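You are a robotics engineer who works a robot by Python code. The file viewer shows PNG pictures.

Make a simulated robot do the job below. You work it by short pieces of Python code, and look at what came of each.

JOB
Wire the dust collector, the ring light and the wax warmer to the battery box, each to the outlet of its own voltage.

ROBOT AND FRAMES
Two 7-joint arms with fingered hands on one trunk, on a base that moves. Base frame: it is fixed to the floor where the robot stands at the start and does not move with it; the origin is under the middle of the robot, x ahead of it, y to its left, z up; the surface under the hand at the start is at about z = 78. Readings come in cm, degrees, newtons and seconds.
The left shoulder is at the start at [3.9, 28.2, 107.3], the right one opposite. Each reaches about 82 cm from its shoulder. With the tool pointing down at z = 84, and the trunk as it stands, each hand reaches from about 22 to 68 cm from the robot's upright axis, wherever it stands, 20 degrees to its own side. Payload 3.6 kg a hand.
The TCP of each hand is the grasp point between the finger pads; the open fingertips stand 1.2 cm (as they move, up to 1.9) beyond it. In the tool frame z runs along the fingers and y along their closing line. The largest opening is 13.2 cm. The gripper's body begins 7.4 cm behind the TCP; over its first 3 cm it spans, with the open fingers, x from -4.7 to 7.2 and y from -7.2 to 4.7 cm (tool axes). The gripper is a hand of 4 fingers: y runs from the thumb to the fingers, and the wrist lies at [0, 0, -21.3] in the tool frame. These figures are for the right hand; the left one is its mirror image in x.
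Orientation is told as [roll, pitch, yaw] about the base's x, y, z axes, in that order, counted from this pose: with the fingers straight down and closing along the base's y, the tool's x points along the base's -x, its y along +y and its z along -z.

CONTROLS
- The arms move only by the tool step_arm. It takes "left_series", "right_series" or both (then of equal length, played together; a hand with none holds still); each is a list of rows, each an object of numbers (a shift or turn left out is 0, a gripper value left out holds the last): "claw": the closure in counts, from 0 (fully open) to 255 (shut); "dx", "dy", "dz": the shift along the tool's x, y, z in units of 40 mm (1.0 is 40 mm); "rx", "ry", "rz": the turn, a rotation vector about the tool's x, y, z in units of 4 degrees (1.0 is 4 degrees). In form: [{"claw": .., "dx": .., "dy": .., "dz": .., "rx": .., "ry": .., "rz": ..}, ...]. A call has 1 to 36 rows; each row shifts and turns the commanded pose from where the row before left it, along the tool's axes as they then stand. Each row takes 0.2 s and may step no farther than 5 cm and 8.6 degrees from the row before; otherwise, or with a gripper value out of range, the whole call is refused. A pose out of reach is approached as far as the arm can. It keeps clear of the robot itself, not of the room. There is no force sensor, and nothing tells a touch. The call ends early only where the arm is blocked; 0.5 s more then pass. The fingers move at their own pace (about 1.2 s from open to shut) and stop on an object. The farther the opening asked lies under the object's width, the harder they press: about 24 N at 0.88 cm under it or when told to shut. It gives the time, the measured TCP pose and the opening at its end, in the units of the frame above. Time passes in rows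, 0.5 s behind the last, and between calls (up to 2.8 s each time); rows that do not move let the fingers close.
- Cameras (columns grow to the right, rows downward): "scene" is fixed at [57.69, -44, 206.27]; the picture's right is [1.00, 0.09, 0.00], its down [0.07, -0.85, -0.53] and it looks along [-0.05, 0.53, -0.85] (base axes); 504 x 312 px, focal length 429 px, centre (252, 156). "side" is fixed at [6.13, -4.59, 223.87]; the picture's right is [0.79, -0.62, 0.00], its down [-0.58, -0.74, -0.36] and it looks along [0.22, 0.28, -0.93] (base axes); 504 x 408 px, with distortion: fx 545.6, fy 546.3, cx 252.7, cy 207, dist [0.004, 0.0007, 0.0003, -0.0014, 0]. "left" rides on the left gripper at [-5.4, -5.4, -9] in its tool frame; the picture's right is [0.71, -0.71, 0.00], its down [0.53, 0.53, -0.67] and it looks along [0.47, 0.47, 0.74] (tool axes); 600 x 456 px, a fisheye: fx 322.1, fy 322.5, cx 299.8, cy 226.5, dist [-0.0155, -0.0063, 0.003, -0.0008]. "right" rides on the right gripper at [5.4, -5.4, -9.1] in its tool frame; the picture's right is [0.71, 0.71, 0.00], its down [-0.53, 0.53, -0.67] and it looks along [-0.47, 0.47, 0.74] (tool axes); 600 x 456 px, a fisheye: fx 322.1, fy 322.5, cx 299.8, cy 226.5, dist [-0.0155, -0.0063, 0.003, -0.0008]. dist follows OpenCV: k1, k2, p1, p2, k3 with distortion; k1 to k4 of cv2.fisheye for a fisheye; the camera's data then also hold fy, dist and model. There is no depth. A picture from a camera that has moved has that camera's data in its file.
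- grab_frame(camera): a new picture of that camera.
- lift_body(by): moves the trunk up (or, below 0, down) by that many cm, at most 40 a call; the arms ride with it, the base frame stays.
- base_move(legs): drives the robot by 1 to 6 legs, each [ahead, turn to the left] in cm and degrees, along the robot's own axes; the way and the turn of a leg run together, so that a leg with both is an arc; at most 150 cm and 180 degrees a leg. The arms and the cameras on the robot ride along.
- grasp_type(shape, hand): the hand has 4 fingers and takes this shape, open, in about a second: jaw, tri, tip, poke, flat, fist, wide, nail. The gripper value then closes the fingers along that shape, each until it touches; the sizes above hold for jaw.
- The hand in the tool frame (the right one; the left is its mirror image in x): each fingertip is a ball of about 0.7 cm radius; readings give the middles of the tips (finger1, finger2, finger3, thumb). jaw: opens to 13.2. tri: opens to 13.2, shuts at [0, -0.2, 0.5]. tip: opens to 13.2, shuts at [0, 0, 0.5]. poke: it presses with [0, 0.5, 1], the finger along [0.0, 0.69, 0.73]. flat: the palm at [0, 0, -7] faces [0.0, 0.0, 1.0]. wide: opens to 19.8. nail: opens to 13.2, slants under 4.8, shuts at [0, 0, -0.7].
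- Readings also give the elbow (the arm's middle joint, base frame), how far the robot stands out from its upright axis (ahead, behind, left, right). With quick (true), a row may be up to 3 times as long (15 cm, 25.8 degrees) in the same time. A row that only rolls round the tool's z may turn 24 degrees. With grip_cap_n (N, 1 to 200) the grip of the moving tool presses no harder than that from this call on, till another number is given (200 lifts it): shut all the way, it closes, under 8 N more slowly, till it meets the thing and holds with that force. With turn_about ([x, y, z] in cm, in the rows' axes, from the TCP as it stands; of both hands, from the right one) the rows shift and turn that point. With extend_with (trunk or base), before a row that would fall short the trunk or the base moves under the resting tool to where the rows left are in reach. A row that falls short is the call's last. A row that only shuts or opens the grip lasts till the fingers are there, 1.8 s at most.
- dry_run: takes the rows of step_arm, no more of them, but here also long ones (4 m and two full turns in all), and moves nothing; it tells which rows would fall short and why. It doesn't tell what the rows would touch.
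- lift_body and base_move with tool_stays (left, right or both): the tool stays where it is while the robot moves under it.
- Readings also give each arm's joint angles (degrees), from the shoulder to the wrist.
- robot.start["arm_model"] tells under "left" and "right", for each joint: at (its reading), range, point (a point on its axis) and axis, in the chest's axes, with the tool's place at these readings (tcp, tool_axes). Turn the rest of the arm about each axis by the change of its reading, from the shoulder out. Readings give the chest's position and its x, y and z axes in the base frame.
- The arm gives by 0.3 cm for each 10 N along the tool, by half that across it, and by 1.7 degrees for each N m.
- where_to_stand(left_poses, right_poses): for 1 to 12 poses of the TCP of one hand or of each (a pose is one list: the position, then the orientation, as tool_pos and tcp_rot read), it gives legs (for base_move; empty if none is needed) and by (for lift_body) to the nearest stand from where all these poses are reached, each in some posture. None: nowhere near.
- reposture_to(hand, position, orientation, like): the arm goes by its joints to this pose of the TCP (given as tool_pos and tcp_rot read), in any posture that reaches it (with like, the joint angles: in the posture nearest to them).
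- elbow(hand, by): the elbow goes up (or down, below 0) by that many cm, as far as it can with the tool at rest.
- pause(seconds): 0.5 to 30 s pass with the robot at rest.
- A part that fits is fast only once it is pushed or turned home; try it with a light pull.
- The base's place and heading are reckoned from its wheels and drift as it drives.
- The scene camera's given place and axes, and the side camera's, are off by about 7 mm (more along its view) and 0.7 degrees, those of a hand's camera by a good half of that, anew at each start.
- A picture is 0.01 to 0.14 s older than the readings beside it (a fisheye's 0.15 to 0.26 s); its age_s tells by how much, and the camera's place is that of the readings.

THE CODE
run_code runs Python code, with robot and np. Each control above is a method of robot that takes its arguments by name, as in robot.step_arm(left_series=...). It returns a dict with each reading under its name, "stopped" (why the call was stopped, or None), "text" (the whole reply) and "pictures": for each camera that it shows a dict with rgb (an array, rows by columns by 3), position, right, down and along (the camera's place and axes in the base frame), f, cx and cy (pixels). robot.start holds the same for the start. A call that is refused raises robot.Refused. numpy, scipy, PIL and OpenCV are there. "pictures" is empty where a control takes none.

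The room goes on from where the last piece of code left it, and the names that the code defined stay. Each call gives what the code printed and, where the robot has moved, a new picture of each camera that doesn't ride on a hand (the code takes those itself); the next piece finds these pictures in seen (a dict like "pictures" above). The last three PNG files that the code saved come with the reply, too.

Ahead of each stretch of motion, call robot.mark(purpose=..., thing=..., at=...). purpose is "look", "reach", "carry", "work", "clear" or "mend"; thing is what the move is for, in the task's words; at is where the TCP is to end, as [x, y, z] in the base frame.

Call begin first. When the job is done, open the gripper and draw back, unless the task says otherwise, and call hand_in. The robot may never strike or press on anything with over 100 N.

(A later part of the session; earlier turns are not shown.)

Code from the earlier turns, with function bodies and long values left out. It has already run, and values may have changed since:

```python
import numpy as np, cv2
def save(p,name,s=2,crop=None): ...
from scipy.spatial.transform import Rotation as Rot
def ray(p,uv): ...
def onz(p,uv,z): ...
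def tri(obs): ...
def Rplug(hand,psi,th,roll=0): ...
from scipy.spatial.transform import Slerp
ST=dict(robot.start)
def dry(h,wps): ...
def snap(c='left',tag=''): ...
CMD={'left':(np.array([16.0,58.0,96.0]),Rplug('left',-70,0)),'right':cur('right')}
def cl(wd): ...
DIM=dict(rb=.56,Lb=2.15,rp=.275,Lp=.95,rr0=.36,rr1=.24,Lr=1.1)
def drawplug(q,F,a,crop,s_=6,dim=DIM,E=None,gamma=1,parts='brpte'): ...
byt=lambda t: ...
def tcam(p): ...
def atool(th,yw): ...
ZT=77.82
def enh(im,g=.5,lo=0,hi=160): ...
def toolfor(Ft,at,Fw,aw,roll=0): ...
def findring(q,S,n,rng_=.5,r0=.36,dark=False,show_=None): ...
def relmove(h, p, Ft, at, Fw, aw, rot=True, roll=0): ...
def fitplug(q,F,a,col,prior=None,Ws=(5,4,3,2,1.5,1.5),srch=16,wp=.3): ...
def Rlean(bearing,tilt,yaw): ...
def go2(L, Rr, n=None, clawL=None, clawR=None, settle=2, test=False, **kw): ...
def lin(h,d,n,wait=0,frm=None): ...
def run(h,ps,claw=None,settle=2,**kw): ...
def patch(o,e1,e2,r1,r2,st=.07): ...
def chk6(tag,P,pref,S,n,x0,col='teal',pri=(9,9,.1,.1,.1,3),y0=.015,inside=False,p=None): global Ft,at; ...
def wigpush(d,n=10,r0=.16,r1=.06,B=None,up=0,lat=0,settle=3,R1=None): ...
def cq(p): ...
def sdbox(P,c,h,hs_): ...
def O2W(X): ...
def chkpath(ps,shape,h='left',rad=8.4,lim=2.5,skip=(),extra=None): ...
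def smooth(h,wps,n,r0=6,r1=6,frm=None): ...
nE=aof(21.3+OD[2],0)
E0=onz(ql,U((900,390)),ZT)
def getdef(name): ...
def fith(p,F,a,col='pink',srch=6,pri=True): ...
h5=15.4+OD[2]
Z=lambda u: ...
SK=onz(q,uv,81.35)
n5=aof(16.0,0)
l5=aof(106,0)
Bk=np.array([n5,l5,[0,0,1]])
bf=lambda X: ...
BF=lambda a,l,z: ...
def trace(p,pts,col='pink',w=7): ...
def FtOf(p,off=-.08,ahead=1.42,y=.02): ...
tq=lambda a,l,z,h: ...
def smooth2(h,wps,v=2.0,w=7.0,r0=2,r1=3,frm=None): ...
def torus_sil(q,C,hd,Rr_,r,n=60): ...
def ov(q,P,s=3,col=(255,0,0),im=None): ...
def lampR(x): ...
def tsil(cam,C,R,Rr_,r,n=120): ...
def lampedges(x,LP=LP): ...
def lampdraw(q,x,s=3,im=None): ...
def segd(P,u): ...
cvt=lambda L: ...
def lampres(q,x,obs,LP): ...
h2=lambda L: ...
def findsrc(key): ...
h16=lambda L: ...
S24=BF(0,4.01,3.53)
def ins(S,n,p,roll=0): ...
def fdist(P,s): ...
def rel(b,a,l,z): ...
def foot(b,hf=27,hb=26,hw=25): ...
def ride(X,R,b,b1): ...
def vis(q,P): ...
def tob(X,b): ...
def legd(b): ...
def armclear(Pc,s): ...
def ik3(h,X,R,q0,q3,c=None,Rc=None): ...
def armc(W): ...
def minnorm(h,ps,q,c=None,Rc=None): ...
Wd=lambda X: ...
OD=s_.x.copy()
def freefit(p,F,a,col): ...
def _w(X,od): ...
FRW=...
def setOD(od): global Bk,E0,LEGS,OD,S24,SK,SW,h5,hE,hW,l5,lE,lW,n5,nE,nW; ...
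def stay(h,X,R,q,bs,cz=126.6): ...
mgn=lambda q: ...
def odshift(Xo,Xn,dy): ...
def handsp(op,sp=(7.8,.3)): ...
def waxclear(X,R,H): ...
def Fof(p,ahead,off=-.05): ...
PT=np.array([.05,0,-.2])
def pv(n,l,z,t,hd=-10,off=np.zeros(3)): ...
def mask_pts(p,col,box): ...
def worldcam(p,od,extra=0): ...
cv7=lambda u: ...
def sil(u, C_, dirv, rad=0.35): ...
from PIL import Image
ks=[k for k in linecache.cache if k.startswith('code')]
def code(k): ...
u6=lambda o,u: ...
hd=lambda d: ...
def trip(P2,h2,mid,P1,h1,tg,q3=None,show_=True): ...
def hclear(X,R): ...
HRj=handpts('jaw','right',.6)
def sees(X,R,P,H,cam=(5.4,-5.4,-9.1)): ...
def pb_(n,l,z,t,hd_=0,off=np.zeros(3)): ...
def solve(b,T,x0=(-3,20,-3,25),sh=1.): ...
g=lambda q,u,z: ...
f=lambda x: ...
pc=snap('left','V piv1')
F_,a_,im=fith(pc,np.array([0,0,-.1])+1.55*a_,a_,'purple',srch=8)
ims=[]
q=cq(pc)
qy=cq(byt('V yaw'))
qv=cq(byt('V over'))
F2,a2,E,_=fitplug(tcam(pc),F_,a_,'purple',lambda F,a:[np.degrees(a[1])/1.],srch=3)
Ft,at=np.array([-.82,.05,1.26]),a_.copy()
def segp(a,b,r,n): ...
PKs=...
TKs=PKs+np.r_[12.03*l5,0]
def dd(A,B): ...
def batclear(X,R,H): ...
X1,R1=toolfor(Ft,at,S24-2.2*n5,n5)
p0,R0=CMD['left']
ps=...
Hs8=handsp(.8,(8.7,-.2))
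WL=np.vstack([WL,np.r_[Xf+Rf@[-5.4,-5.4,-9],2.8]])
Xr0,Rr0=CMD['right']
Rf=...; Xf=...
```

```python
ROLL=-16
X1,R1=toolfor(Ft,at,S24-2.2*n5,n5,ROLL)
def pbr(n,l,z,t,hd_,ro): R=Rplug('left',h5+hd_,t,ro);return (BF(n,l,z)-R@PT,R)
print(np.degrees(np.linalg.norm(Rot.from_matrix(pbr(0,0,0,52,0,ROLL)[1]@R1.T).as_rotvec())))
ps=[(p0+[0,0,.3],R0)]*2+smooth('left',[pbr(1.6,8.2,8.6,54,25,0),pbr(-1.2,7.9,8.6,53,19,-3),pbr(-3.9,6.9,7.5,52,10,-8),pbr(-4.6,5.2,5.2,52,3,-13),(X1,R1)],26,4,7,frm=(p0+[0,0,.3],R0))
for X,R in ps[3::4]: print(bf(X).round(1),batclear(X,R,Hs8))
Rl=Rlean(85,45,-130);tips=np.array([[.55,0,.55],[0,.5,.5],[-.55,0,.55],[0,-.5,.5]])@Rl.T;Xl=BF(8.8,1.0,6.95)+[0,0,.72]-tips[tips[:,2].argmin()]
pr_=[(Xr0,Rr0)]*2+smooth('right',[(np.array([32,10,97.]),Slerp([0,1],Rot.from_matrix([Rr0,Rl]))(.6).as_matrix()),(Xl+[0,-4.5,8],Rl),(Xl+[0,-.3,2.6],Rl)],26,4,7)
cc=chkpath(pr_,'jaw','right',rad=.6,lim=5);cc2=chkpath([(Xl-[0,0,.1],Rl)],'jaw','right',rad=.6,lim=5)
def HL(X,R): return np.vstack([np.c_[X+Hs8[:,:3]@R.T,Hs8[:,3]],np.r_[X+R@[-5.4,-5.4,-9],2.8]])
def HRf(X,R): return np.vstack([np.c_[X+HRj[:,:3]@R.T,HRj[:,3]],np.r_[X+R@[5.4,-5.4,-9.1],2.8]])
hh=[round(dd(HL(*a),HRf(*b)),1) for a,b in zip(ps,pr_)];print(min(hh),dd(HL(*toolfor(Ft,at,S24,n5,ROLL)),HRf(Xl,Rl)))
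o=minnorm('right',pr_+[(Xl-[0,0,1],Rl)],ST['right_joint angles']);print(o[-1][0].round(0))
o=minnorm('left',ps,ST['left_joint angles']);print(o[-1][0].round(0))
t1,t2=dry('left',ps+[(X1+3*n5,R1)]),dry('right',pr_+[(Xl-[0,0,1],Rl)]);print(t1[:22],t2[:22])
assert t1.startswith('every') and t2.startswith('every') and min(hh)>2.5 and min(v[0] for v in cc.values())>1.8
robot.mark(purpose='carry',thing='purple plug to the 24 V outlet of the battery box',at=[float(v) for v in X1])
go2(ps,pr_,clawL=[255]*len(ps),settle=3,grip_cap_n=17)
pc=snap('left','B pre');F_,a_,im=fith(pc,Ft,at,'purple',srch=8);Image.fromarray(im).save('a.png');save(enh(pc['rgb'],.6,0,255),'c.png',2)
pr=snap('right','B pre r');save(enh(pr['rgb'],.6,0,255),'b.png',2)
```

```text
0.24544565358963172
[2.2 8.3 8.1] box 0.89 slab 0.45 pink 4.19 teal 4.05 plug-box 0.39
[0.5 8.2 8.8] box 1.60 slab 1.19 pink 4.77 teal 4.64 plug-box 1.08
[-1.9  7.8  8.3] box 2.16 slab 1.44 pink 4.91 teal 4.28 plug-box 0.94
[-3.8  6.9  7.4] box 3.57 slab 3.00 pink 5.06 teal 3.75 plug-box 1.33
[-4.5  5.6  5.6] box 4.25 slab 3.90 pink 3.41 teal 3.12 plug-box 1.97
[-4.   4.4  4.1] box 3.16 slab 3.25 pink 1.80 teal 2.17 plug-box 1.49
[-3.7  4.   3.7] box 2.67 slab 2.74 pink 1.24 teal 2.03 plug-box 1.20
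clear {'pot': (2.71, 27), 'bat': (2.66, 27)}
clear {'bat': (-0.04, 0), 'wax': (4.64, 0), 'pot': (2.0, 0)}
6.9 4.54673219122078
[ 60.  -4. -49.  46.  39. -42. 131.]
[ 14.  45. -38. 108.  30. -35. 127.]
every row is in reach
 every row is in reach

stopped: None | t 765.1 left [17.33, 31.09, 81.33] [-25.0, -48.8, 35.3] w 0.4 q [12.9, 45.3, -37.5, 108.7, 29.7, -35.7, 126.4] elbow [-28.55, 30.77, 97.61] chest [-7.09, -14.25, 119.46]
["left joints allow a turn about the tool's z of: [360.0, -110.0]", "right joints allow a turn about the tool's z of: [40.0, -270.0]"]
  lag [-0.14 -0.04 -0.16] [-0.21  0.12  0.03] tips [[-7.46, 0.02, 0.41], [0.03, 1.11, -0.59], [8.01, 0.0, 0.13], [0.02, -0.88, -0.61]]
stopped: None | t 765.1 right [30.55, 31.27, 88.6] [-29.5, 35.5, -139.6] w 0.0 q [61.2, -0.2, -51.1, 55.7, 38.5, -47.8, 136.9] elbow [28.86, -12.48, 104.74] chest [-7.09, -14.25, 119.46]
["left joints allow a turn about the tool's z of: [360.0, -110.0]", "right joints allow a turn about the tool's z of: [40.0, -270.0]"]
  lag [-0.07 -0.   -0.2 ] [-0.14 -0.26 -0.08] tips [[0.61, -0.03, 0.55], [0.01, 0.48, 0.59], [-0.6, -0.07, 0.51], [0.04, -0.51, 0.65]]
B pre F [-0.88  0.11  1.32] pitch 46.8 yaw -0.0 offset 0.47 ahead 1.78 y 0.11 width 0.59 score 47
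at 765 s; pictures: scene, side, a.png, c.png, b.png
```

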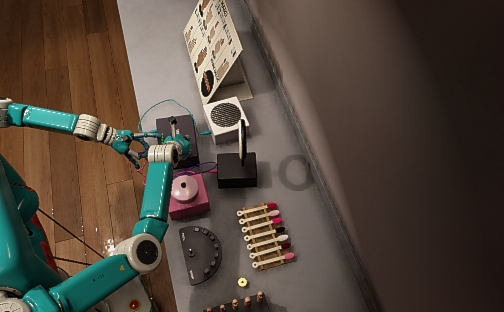

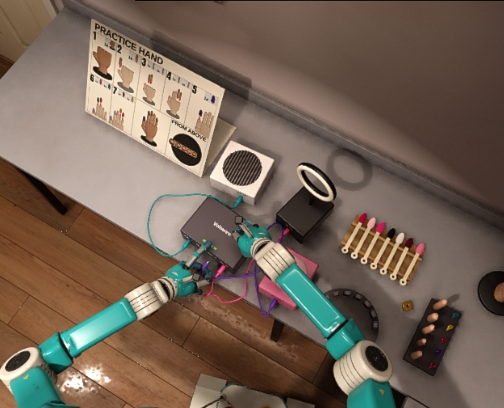

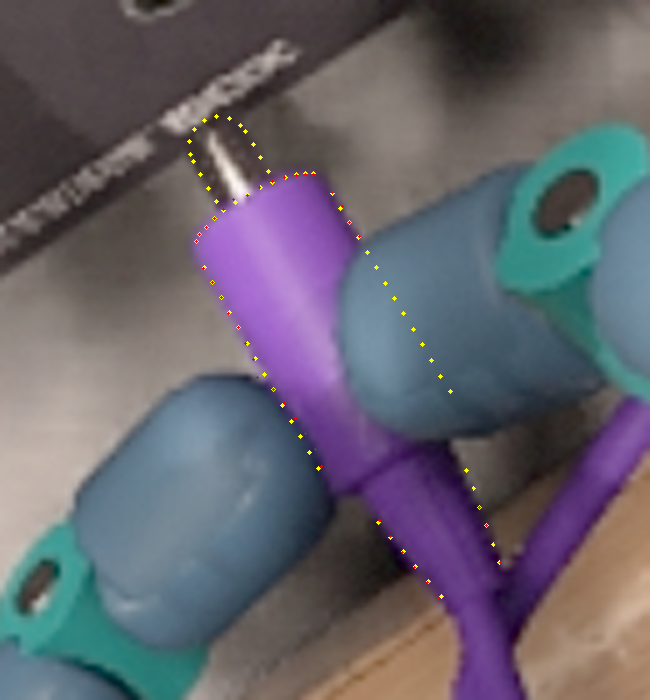

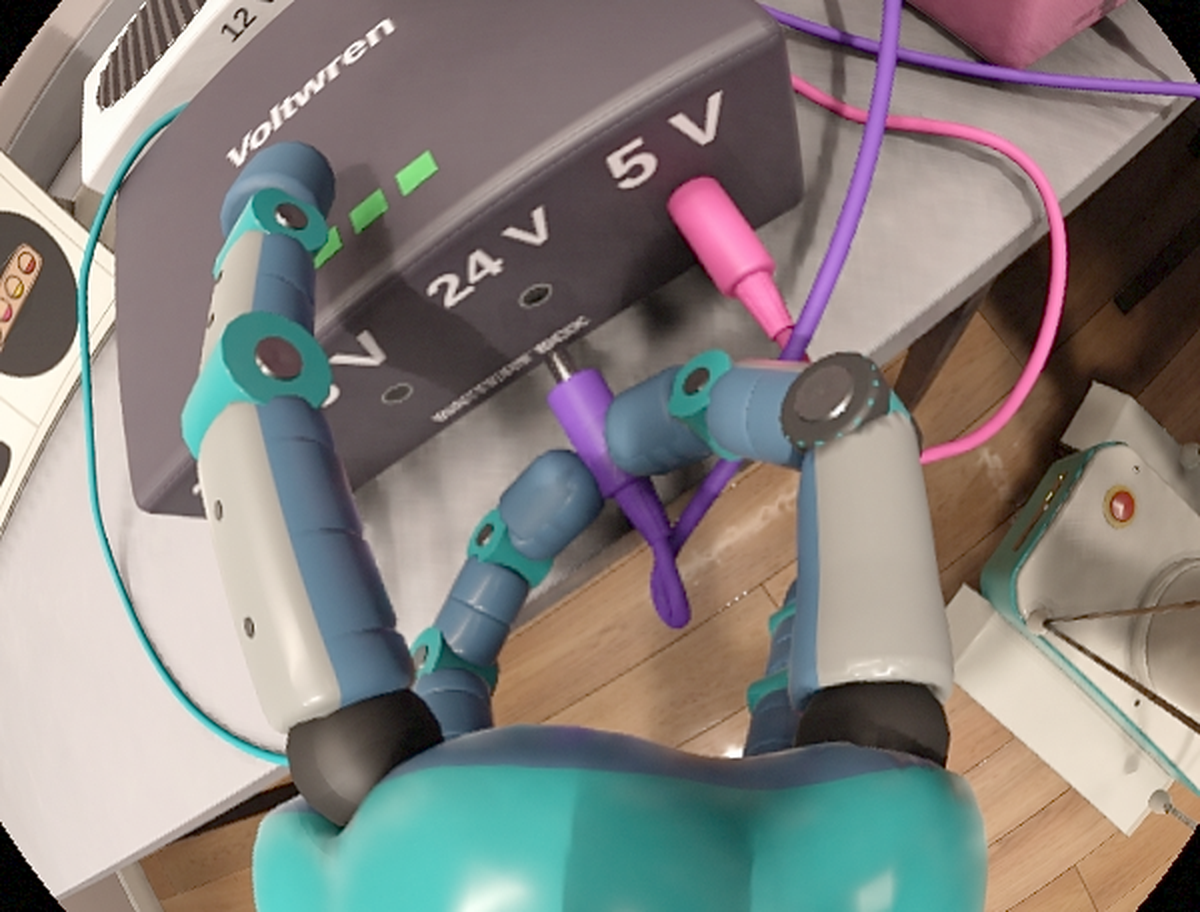

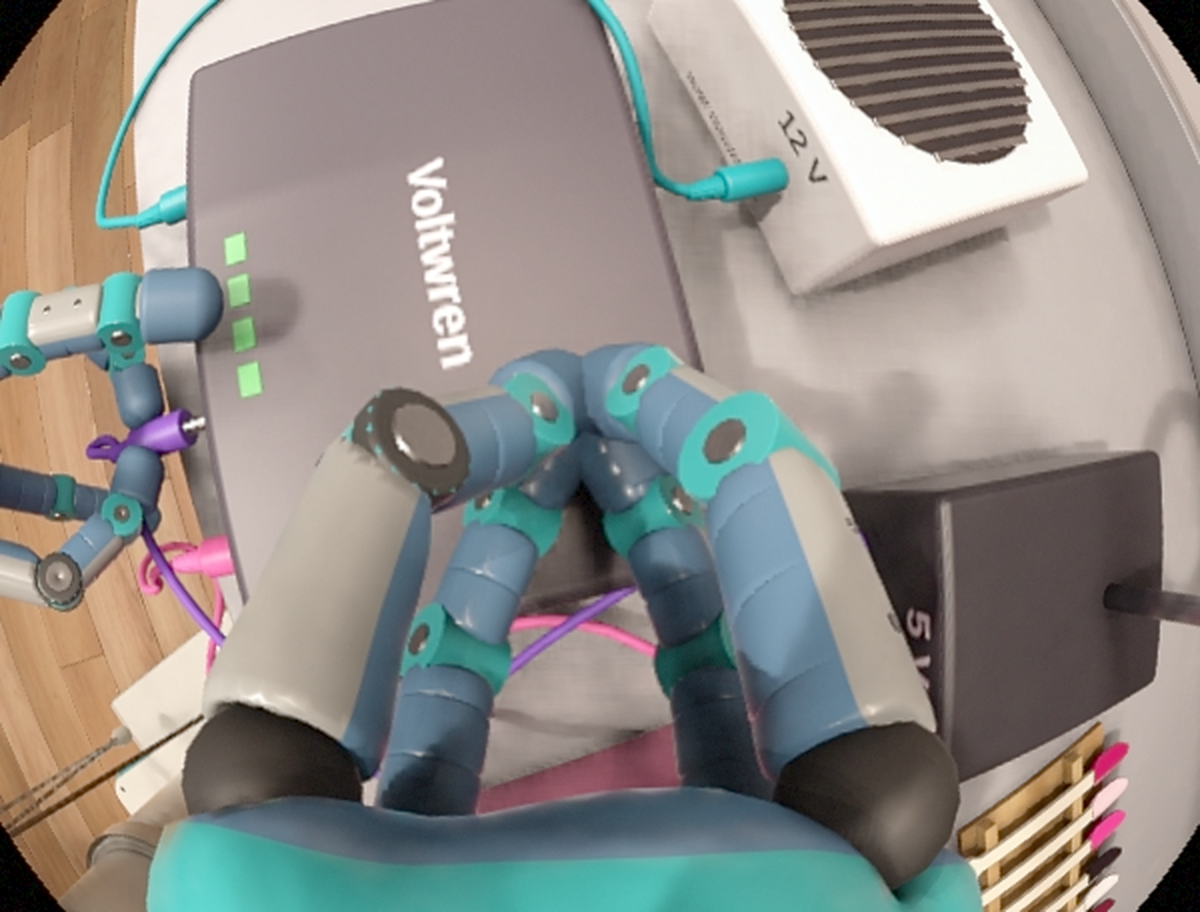

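```python
q=cq(pc);Ft,at=F_,a_
res={}
for nm,l_ in(('24',4.01),('9',8.02)):
    u,rr,im=findring(q,BF(0,l_,3.53),n5,.7,r0=.3,dark=True);res[nm]=u
    d=ray(q,u);C=q['position'];Pn=C+d*((BF(0,0,0)-C)@n5)/(d@n5);print(nm,u,rr,'on z',bf(onz(q,u,81.35)).round(2),'on face',bf(Pn).round(2))
    if nm=='24': im24=im
print('bottom edge',[bf(g(q,u,ZT+.02)).round(2).tolist() for u in((795,207),(640,305),(500,398),(370,478))])
Fp,ap,E,_=fitplug(q,BF(0,0,3.53),n5,'pink',lambda F,a:[(F[2]-81.35)/.02,np.degrees(a[2])/.5],srch=6,wp=0);print('pink L',bf(Fp).round(2),hd(ap))
tp,tR=pc['pose']
for y0 in(0,.05,.11):
    F2,a2,E,_=fitplug(tcam(pc),F_,a_,'purple',lambda F,a:[((F-1.7*a)[1]-y0)/.01,np.degrees(a[1])/1.5]*3,srch=0);aw=Bk@tR@a2;print(y0,F2,'F',bf(tp+tR@F2).round(2),np.degrees(aw[1:]).round(1))
qr=cq(pr)
Fr,ar,E,_=fitplug(qr,tp+tR@F_,tR@a_,'purple',lambda F,a:[(F[2]-81.42)/.02,(np.degrees(a[2])-4)/1],srch=12);print('purple R',bf(Fr).round(2),hd(ar)-h5)
im1=drawplug(qr,Fr,ar,(35,180,125,310),7,DIM,E)
print('pink R',[bf(onz(qr,np.array(u)/2-.25,81.35)).round(2) for u in((228,555),(205,558),(182,560))],'teal R',[bf(onz(qr,np.array(u)/2-.25,81.35)).round(2) for u in((185,202),(165,209),(143,218))])
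print('edge R',[bf(onz(qr,np.array(u)/2-.25,84.6)).round(2) for u in((189,100),(190,230),(208,420),(233,560))])
Image.fromarray(im1).save('a.png');Image.fromarray(im24).save('b.png')
```

```text
24 [267.45 147.39] 0.27570402307818537 on z [0.01 3.86 3.53] on face [0.   3.85 3.55]
9 [198.32 196.27] 0.2752059654770067 on z [0.04 7.87 3.53] on face [-0.    7.84  3.59]
bottom edge [[0.27, -2.7, 0.02], [0.18, 2.24, 0.02], [0.14, 6.84, 0.02], [0.42, 11.82, 0.02]]
pink L [ 0.08 -0.16  3.53] 14.1328097046283
0 [-0.96  0.    1.13] F [-2.35  4.01  3.66] [1.5 4.4]
0.05 [-0.92  0.05  1.22] F [-2.31  4.03  3.57] [1.5 4.4]
0.11 [-0.88  0.11  1.32] F [-2.26  4.06  3.46] [1.5 4.6]
purple R [-2.43  4.    3.6 ] -7.954937846337664
pink R [array([-2.05, -0.22,  3.53]), array([-2.93, -0.14,  3.53]), array([-3.83, -0.03,  3.53])] teal R [array([-1.94, 11.96,  3.53]), array([-2.8 , 12.  ,  3.53]), array([-3.79, 12.02,  3.53])]
edge R [array([-0.27, 13.7 ,  6.78]), array([-0.2 ,  8.84,  6.78]), array([-0.22,  3.28,  6.78]), array([-0.33, -0.4 ,  6.78])]
at 765 s; pictures: a.png, b.png
```

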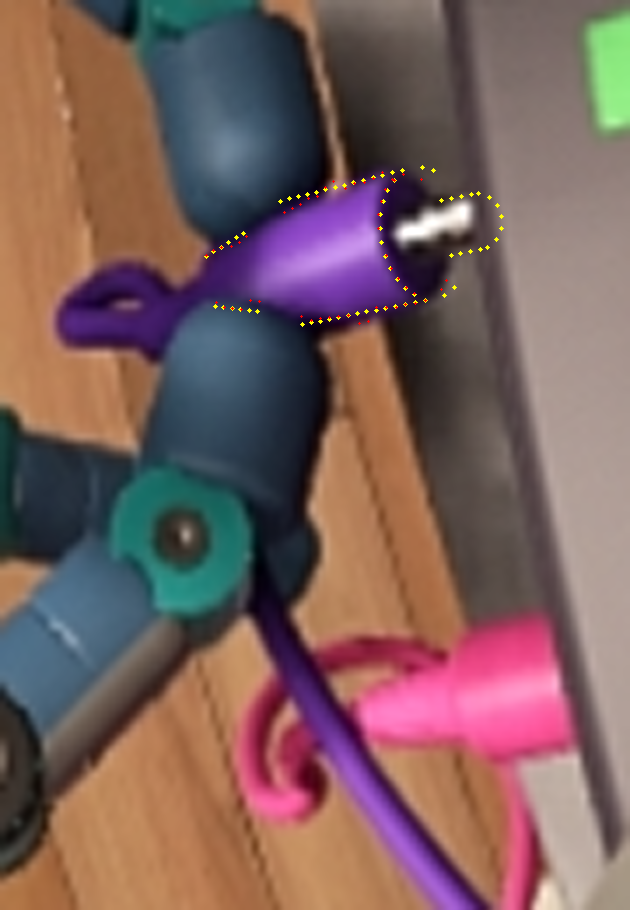

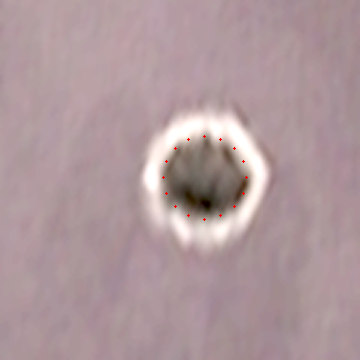

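```python
Y0=.08
Ft,at,E,_=fitplug(tcam(pc),F_,a_,'purple',lambda F,a:[((F-1.7*a)[1]-Y0)/.01,np.degrees(a[1])/1.]*3,srch=0);print(Ft,at)
S_b=BF(.01,3.86,3.53);pref_b=pc
PBb=[patch([0,0,0],[0,1,0],[0,0,1],(-1.4,1.9),(1.0,2.7)),patch([0,0,0],[0,1,0],[0,0,1],(-5.4,-2.6),(1.0,2.7))]
X,R=relmove('left',pc,Ft,at,S_b-1.3*n5,n5,roll=ROLL);print(batclear(X+1.3*n5,R,handsp(.8,(7.7,.3))))
robot.mark(purpose='work',thing='purple plug into the 24 V outlet of the battery box',at=[float(v) for v in X+1.3*n5])
Rr_=smooth('right',[(Xl+[0,0,.3],Rl)],5,1,2)+lin('right',[0,0,-.85],4,frm=(Xl+[0,0,.3],Rl))
go2(smooth('left',[(X,R)],8,2,3),Rr_,settle=3)
pl=snap('left','b1');x6,S_,B_=chk6('b1',PBb,pref_b,S_b,n5,np.zeros(6),col='purple',p=pl,y0=Y0,pri=(.1,.3,.3,.1,.1,.3))
q=cq(pl);u,rr,im2=findring(q,S_b,n5,.4,r0=.28,dark=True);print(bf(onz(q,u,81.35)).round(2),rr)
save(enh(pl['rgb'],.7,0,255),'a.png',6,(210,110,370,300));prw=snap('right','b1r');save(enh(prw['rgb'],.7,0,255),'b.png',2)
```

```text
[-0.9   0.08  1.27] [-0.68  0.    0.73]
box 1.21 slab 0.66 pink 0.83 teal 1.73 plug-box -1.15
stopped: None | t 768.5 left [18.46, 31.26, 81.64] [-22.2, -44.6, 32.0] w 0.4 q [18.9, 46.5, -40.9, 107.0, 34.7, -40.0, 126.6] elbow [-26.39, 32.44, 98.64] chest [-7.3, -14.52, 119.46]
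["left joints allow a turn about the tool's z of: [360.0, -110.0]", "right joints allow a turn about the tool's z of: [40.0, -290.0]"]
  lag [-0.01 -0.01  0.01] [0.17 0.31 0.25] tips [[-7.46, 0.02, 0.41], [0.03, 1.11, -0.59], [8.07, 0.0, 0.18], [0.02, -0.88, -0.61]]
stopped: None | t 768.5 right [30.5, 31.52, 86.36] [-30.0, 36.1, -139.7] w 0.0 q [60.2, -2.4, -51.2, 50.2, 38.6, -43.1, 134.1] elbow [27.81, -12.36, 104.37] chest [-7.3, -14.52, 119.46]
["left joints allow a turn about the tool's z of: [360.0, -110.0]", "right joints allow a turn about the tool's z of: [40.0, -290.0]"]
  lag [-0.12 -0.05  0.71] [ 0.56 -0.45  0.11] tips [[0.61, -0.03, 0.55], [-0.01, 0.57, 0.61], [-0.33, -0.01, 0.5], [0.02, -0.61, 0.59]]
b1 box [ 0.22 -0.03 -0.03 -0.08] [0.15 0.5 ] | F [-1.45 -0.01  0.11] axis at face [-0.    0.11] yaw,el [0.24 0.16] | tcp [-2.99 -0.04  0.33] cmd [-2.92  0.02  0.31] | Ft [-0.9   0.08  1.27] pitch 46.7
[0.22 3.81 3.53] 0.2630014632193597
at 769 s; pictures: scene, side, a.png, b.png
```

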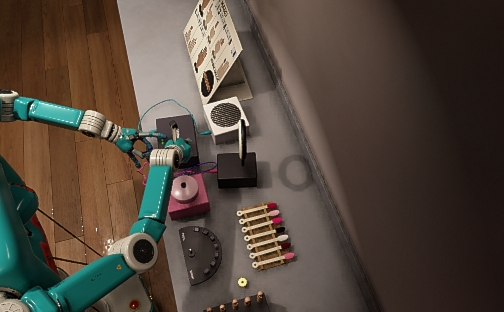

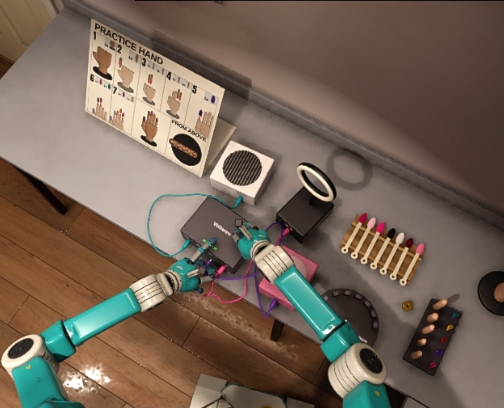

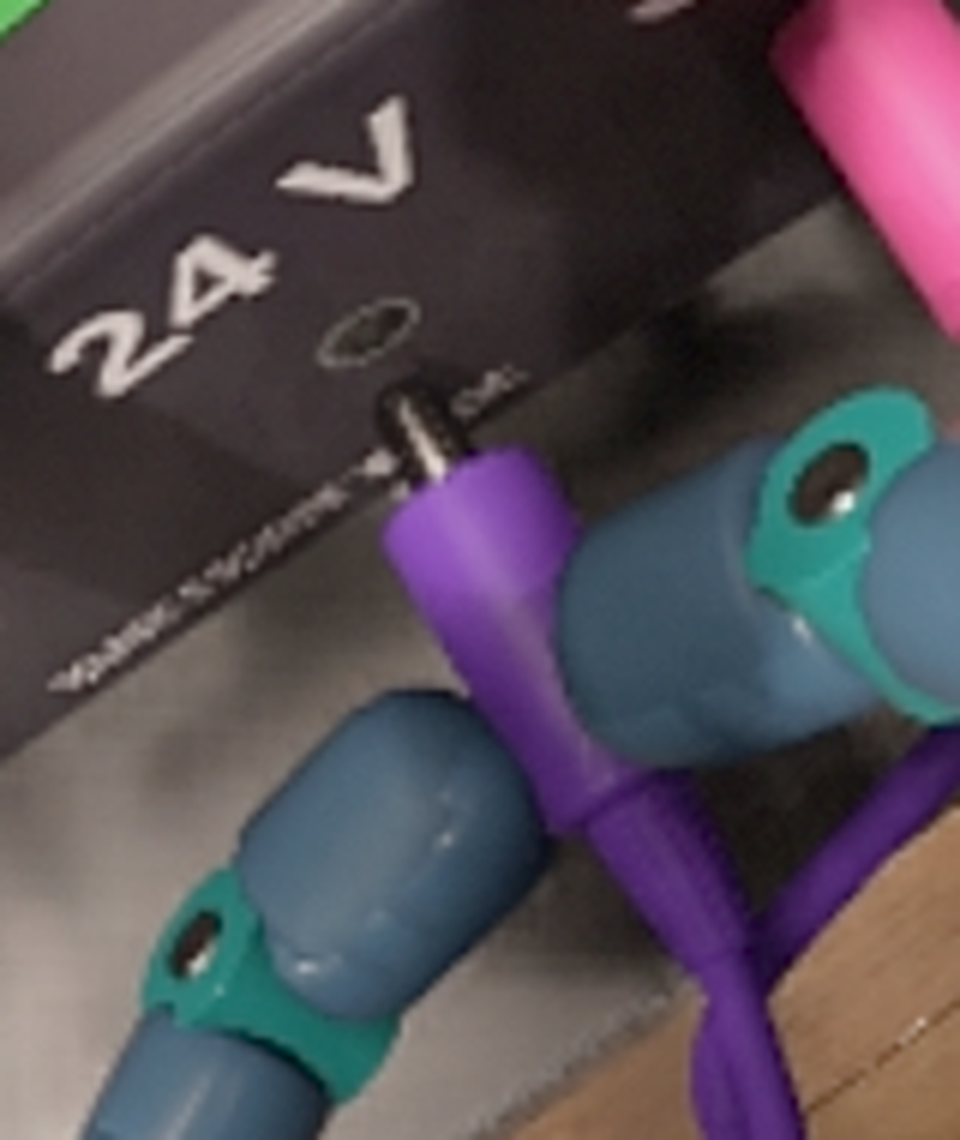

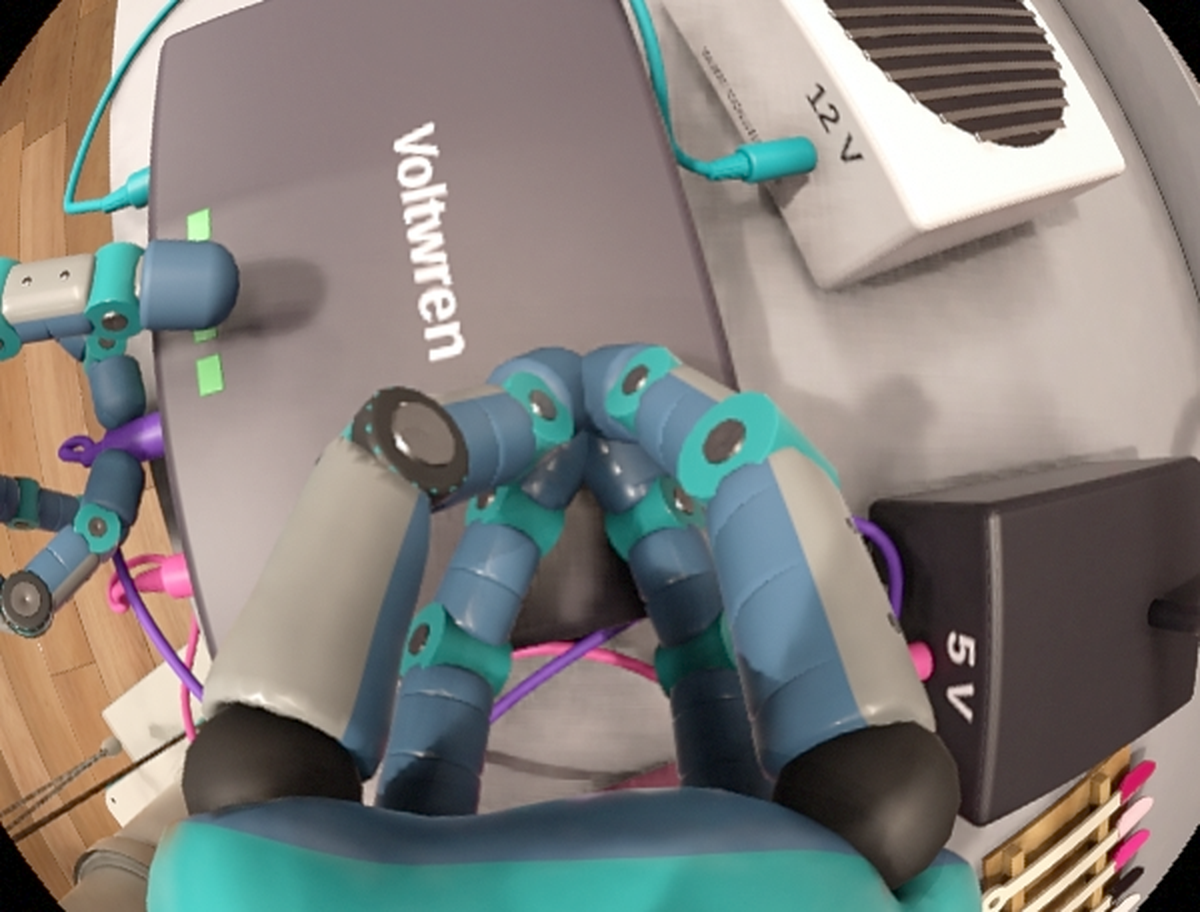

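```python
X0,R0=CMD['left'];Xa=X0+B_.T@[.3,.0,-.11];Xb=X0+B_.T@[.88,.0,-.11]
r=run('left',[((X0+Xa)/2+[0,0,-.04],R0),(Xa,R0),(Xa,R0)]+lin('left',Xb-Xa,5,frm=(Xa,R0)),settle=3)
pl=snap('left','b2');x6,S_,B_=chk6('b2',PBb,pref_b,S_b,n5,x6,col='purple',p=pl,y0=Y0,pri=(.3,.3,.3,.1,.1,.3),inside=True)
F_,a_,im=fith(pl,Ft,at,'purple',4)
save(enh(pl['rgb'],.7,0,255),'a.png',6,(210,110,370,300));prw=snap('right','b2r');save(enh(prw['rgb'],.7,0,255),'b.png',7,(0,170,140,320))
```

```text
stopped: None | t 770.8 left [19.06, 31.38, 81.5] [-22.3, -44.7, 31.9] w 0.41 q [19.9, 45.9, -41.2, 105.6, 35.3, -40.0, 126.0] elbow [-25.83, 32.8, 98.77] chest [-7.39, -14.57, 119.59]
["left joints allow a turn about the tool's z of: [360.0, -110.0]"]
  lag [-0.26 -0.13 -0.02] [0.16 0.18 0.08] tips [[-7.46, 0.02, 0.41], [0.03, 1.11, -0.59], [8.2, -0.05, 0.22], [0.02, -0.88, -0.61]]
b2 box [ 0.05  0.01  0.   -0.18] [0.18 0.52] | F [-0.68 -0.02  0.03] axis at face [-0.01  0.07] yaw,el [0.9  2.59] | tcp [-2.21 -0.07  0.17] cmd [-1.88 -0.02  0.17] | Ft [-0.96  0.08  1.2 ] pitch 44.2
b2 F [-0.94  0.11  1.25] pitch 44.3 yaw 0.1 offset 0.46 ahead 1.75 y 0.11 width 0.59 score 46
at 771 s; pictures: scene, side, a.png, b.png
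```

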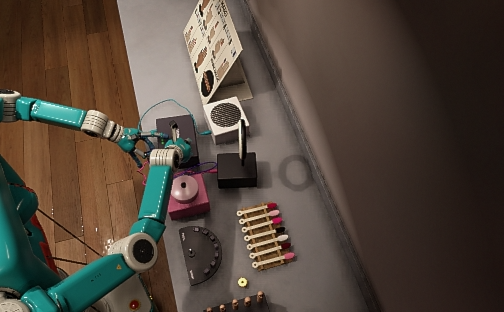

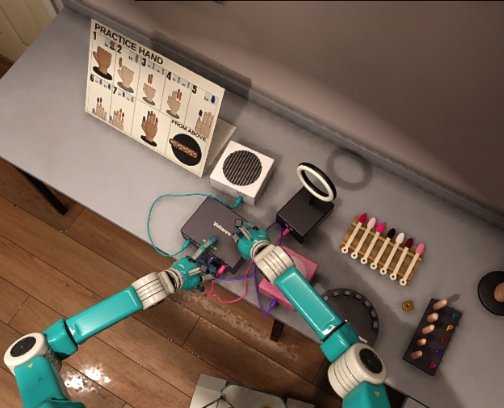

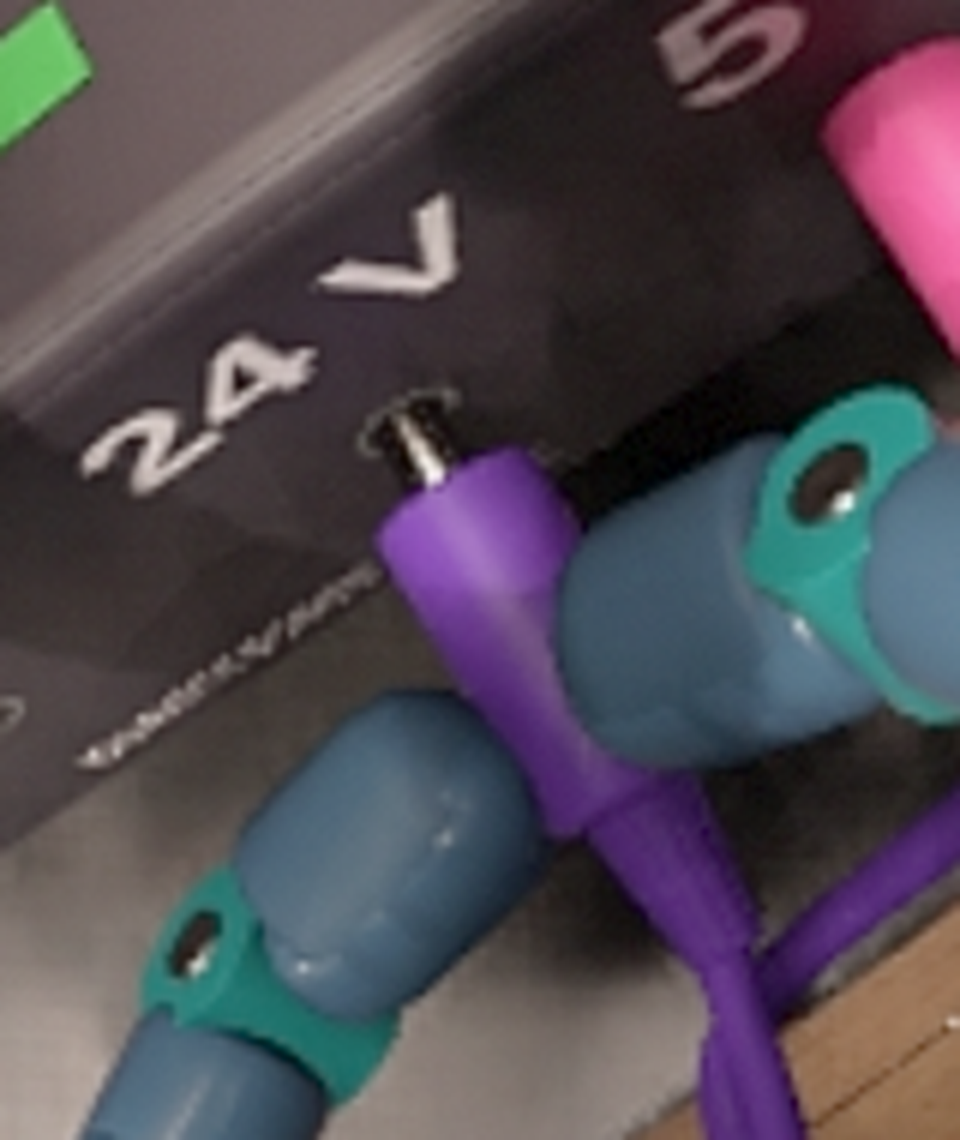

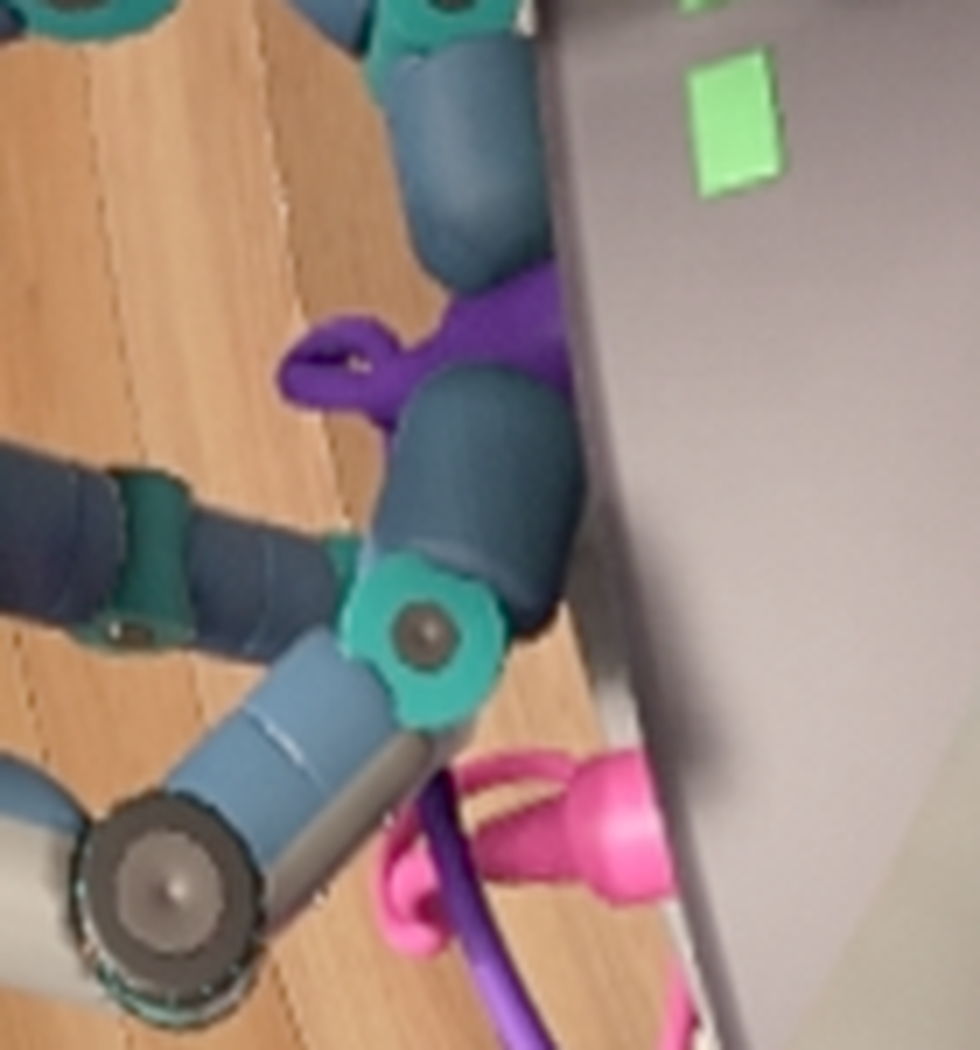

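```python
go2(wigpush(.42,n=7,r0=.05,r1=.04,B=B_,up=.07,lat=.01),lin('right',[0,0,-.15],4),settle=2)
pl=snap('left','b3');x6,S_,B_=chk6('b3',PBb,pref_b,S_b,n5,x6,col='purple',p=pl,y0=Y0,pri=(.3,.3,.3,.1,.1,.3),inside=True)
F_,a_,im=fith(pl,Ft,at,'purple',6)
save(enh(pl['rgb'],.7,0,255),'a.png',6,(210,110,370,300));prw=snap('right','b3r');save(enh(prw['rgb'],.7,0,255),'b.png',7,(0,170,140,320))
for t,y_ in(('w3',-.07),('w4',-.03),('w5',-.03)):
    p=byt(t);a0=atool(75,0);fith(p,np.array([0,0,-.25])+1.5*a0,a0,'purple',srch=10)
```

```text
stopped: None | t 772.7 left [19.47, 31.64, 81.62] [-22.0, -44.7, 31.9] w 0.45 q [20.7, 45.5, -41.3, 104.7, 35.8, -40.0, 125.6] elbow [-25.23, 32.58, 98.79] chest [-7.41, -14.6, 119.6]
["left joints allow a turn about the tool's z of: [360.0, -110.0]", "right joints allow a turn about the tool's z of: [40.0, -290.0]"]
  lag [-0.25  0.01  0.03] [0.34 0.3  0.29] tips [[-7.46, 0.02, 0.41], [0.03, 1.11, -0.59], [8.22, -0.03, 0.06], [0.0, -0.79, -0.68]]
stopped: None | t 772.7 right [30.49, 31.52, 86.36] [-30.1, 36.1, -139.6] w 0.0 q [60.2, -2.5, -51.2, 49.9, 38.7, -42.8, 133.9] elbow [27.81, -12.36, 104.37] chest [-7.41, -14.6, 119.6]
["left joints allow a turn about the tool's z of: [360.0, -110.0]", "right joints allow a turn about the tool's z of: [40.0, -290.0]"]
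  lag [-0.13 -0.05  0.86] [ 0.62 -0.4   0.27] tips [[0.61, -0.03, 0.55], [-0.01, 0.57, 0.61], [-0.33, -0.01, 0.5], [0.02, -0.61, 0.59]]
b3 box [ 0.05  0.02  0.   -0.09] [0.26 0.58] | F [-0.53  0.01 -0.02] axis at face [ 0.01 -0.03] yaw,el [ 0.   -0.83] | tcp [-1.71 -0.01  0.25] cmd [-1.45 -0.02  0.24] | Ft [-0.61  0.08  1.04] pitch 47.7
b3 F [-0.56  0.15  1.16] pitch 47.5 yaw -0.0 offset 0.58 ahead 1.46 y 0.15 width 0.50 score 42
w3 F [-0.09 -0.09  1.15] pitch 73.4 yaw -0.2 offset 0.33 ahead 1.42 y -0.08 width 0.54 score 41
w4 F [-0.5  -0.08  1.32] pitch 74.4 yaw -0.1 offset -0.05 ahead 1.70 y -0.08 width 0.73 score 41
w5 F [-0.39  0.03  1.21] pitch 74.4 yaw -0.1 offset 0.03 ahead 1.56 y 0.03 width 0.50 score 37
at 773 s; pictures: scene, side, a.png, b.png
```

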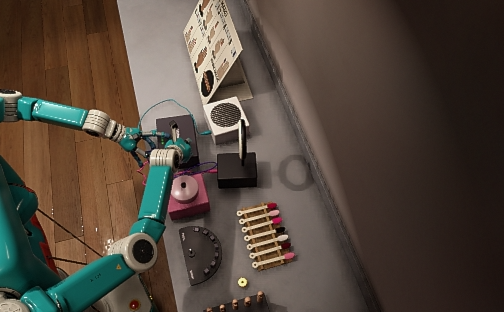

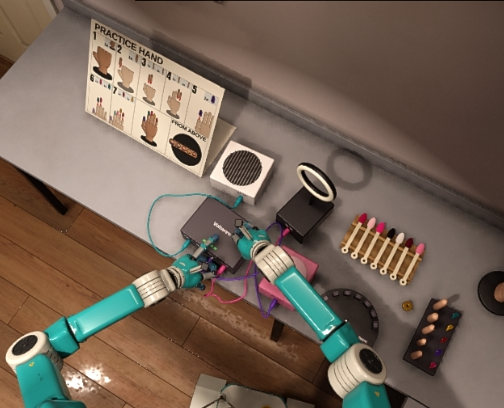

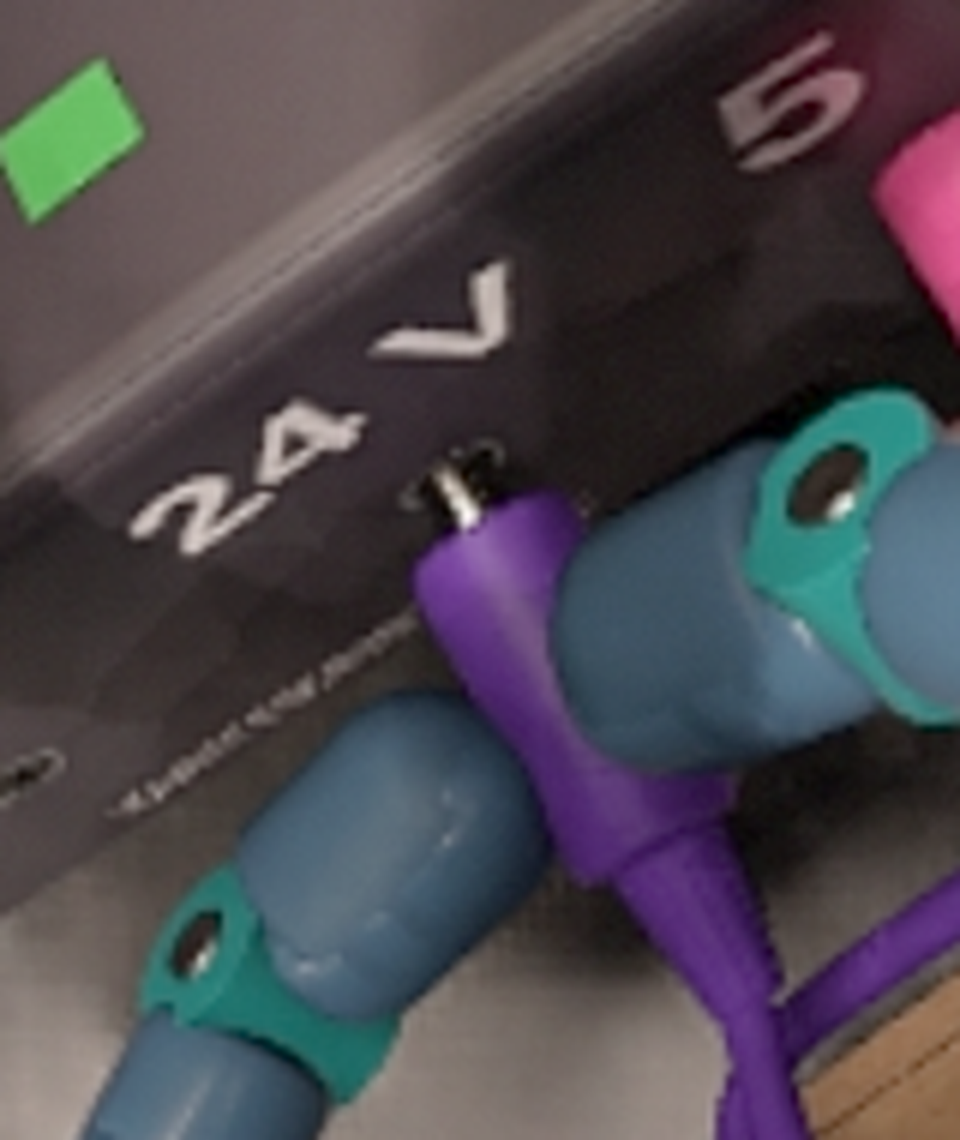

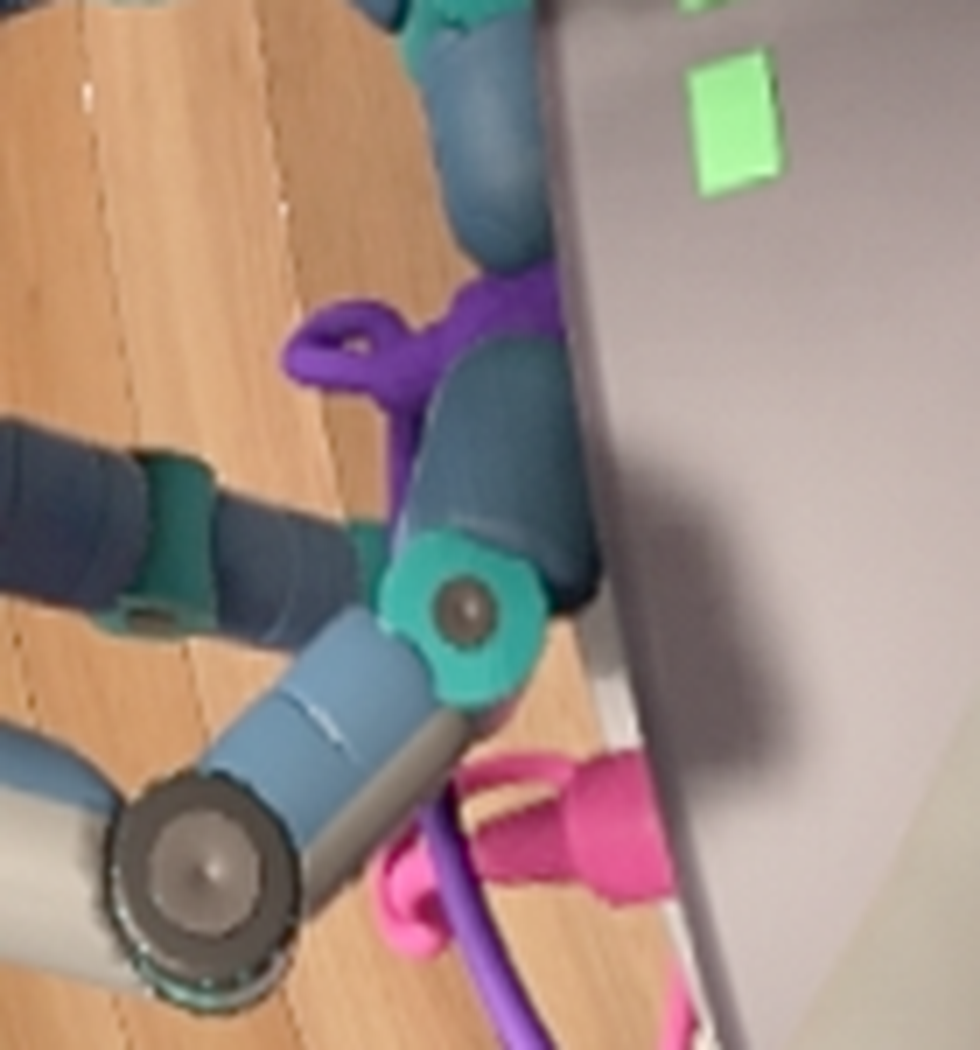

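```python
X0,R0=CMD['left'];th=np.arctan2(at[2],-at[0]);pv_t=np.array([np.sin(th),0,np.cos(th)]);c_=Ft-[0,0,-.3];print('offset',c_@pv_t,'ahead',c_@at)
dn=R0@pv_t;print(B_@dn)
Xu=X0+B_.T@[-.27,0,.0];X1=Xu+.47*dn+B_.T@[-.22,0,0]
for op,sp in((1.5,(9.3,-.7)),(.7,(7.5,.4))): print(batclear(X1,R0,handsp(op,sp)),'|',batclear(X1+.6*n5,R0,handsp(op,sp)))
robot.mark(purpose='mend',thing='purple plug in the 24 V outlet (seat the pinch anew)',at=[float(v) for v in X1])
run('left',[((X0+Xu)/2,R0),(Xu,R0),(Xu,R0),(Xu,R0),(Xu,R0),(Xu,R0),((Xu+X1)/2,R0)]+[(X1,R0)]*7,claw=[255]*3+[cl(1.5)]*6+[255]*5,settle=1,grip_cap_n=24)
pl=snap('left','b4');Ft,at,im=fith(pl,Ft-.47*pv_t+.22*at,at,'purple',srch=8)
x6,S_,B_=chk6('b4',PBb,pref_b,S_b,n5,x6,col='purple',p=pl,y0=(pl['tips'][1,1]+pl['tips'][3,1])/2*.6,pri=(.3,.3,.3,.1,.1,.3),inside=True)
save(enh(pl['rgb'],.7,0,255),'a.png',6,(210,110,370,300));prw=snap('right','b4r');save(enh(prw['rgb'],.7,0,255),'b.png',7,(0,170,140,320))
```

```text
offset 0.4488199061628332 ahead 1.4070222934614922
[-0.01 -0.27 -0.96]
box 1.71 slab 2.38 pink 0.48 teal 1.59 plug-box -0.30 | box 1.11 slab 2.38 pink 0.30 teal 1.46 plug-box -0.90
box 0.65 slab 0.96 pink 0.50 teal 1.82 plug-box -0.30 | box 0.65 slab 0.36 pink 0.33 teal 1.69 plug-box -0.90
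stopped: None | t 777.5 left [19.12, 31.36, 81.18] [-22.3, -44.7, 32.0] w 0.78 q [19.8, 45.3, -41.2, 104.8, 35.2, -39.5, 125.6] elbow [-25.46, 32.29, 98.26] chest [-7.35, -14.58, 119.6]
["left joints allow a turn about the tool's z of: [360.0, -110.0]"]
  lag [-0.16 -0.01  0.04] [0.16 0.18 0.18] tips [[-8.12, -0.03, 0.18], [0.03, 1.1, -0.72], [7.7, -0.06, 0.36], [-0.02, -0.93, -0.68]]
b4 F [-1.2   0.08  0.96] pitch 46.6 yaw -0.1 offset -0.01 ahead 1.74 y 0.08 width 0.63 score 46
b4 box [-0.08  0.03  0.   -0.14] [0.23 0.53] | F [-0.55 -0.01  0.08] axis at face [-0.01  0.08] yaw,el [0.24 0.24] | tcp [-2.05 -0.14 -0.17] cmd [-1.82 -0.16 -0.21] | Ft [-1.22  0.05  0.92] pitch 46.7
at 777 s; pictures: scene, side, a.png, b.png
```

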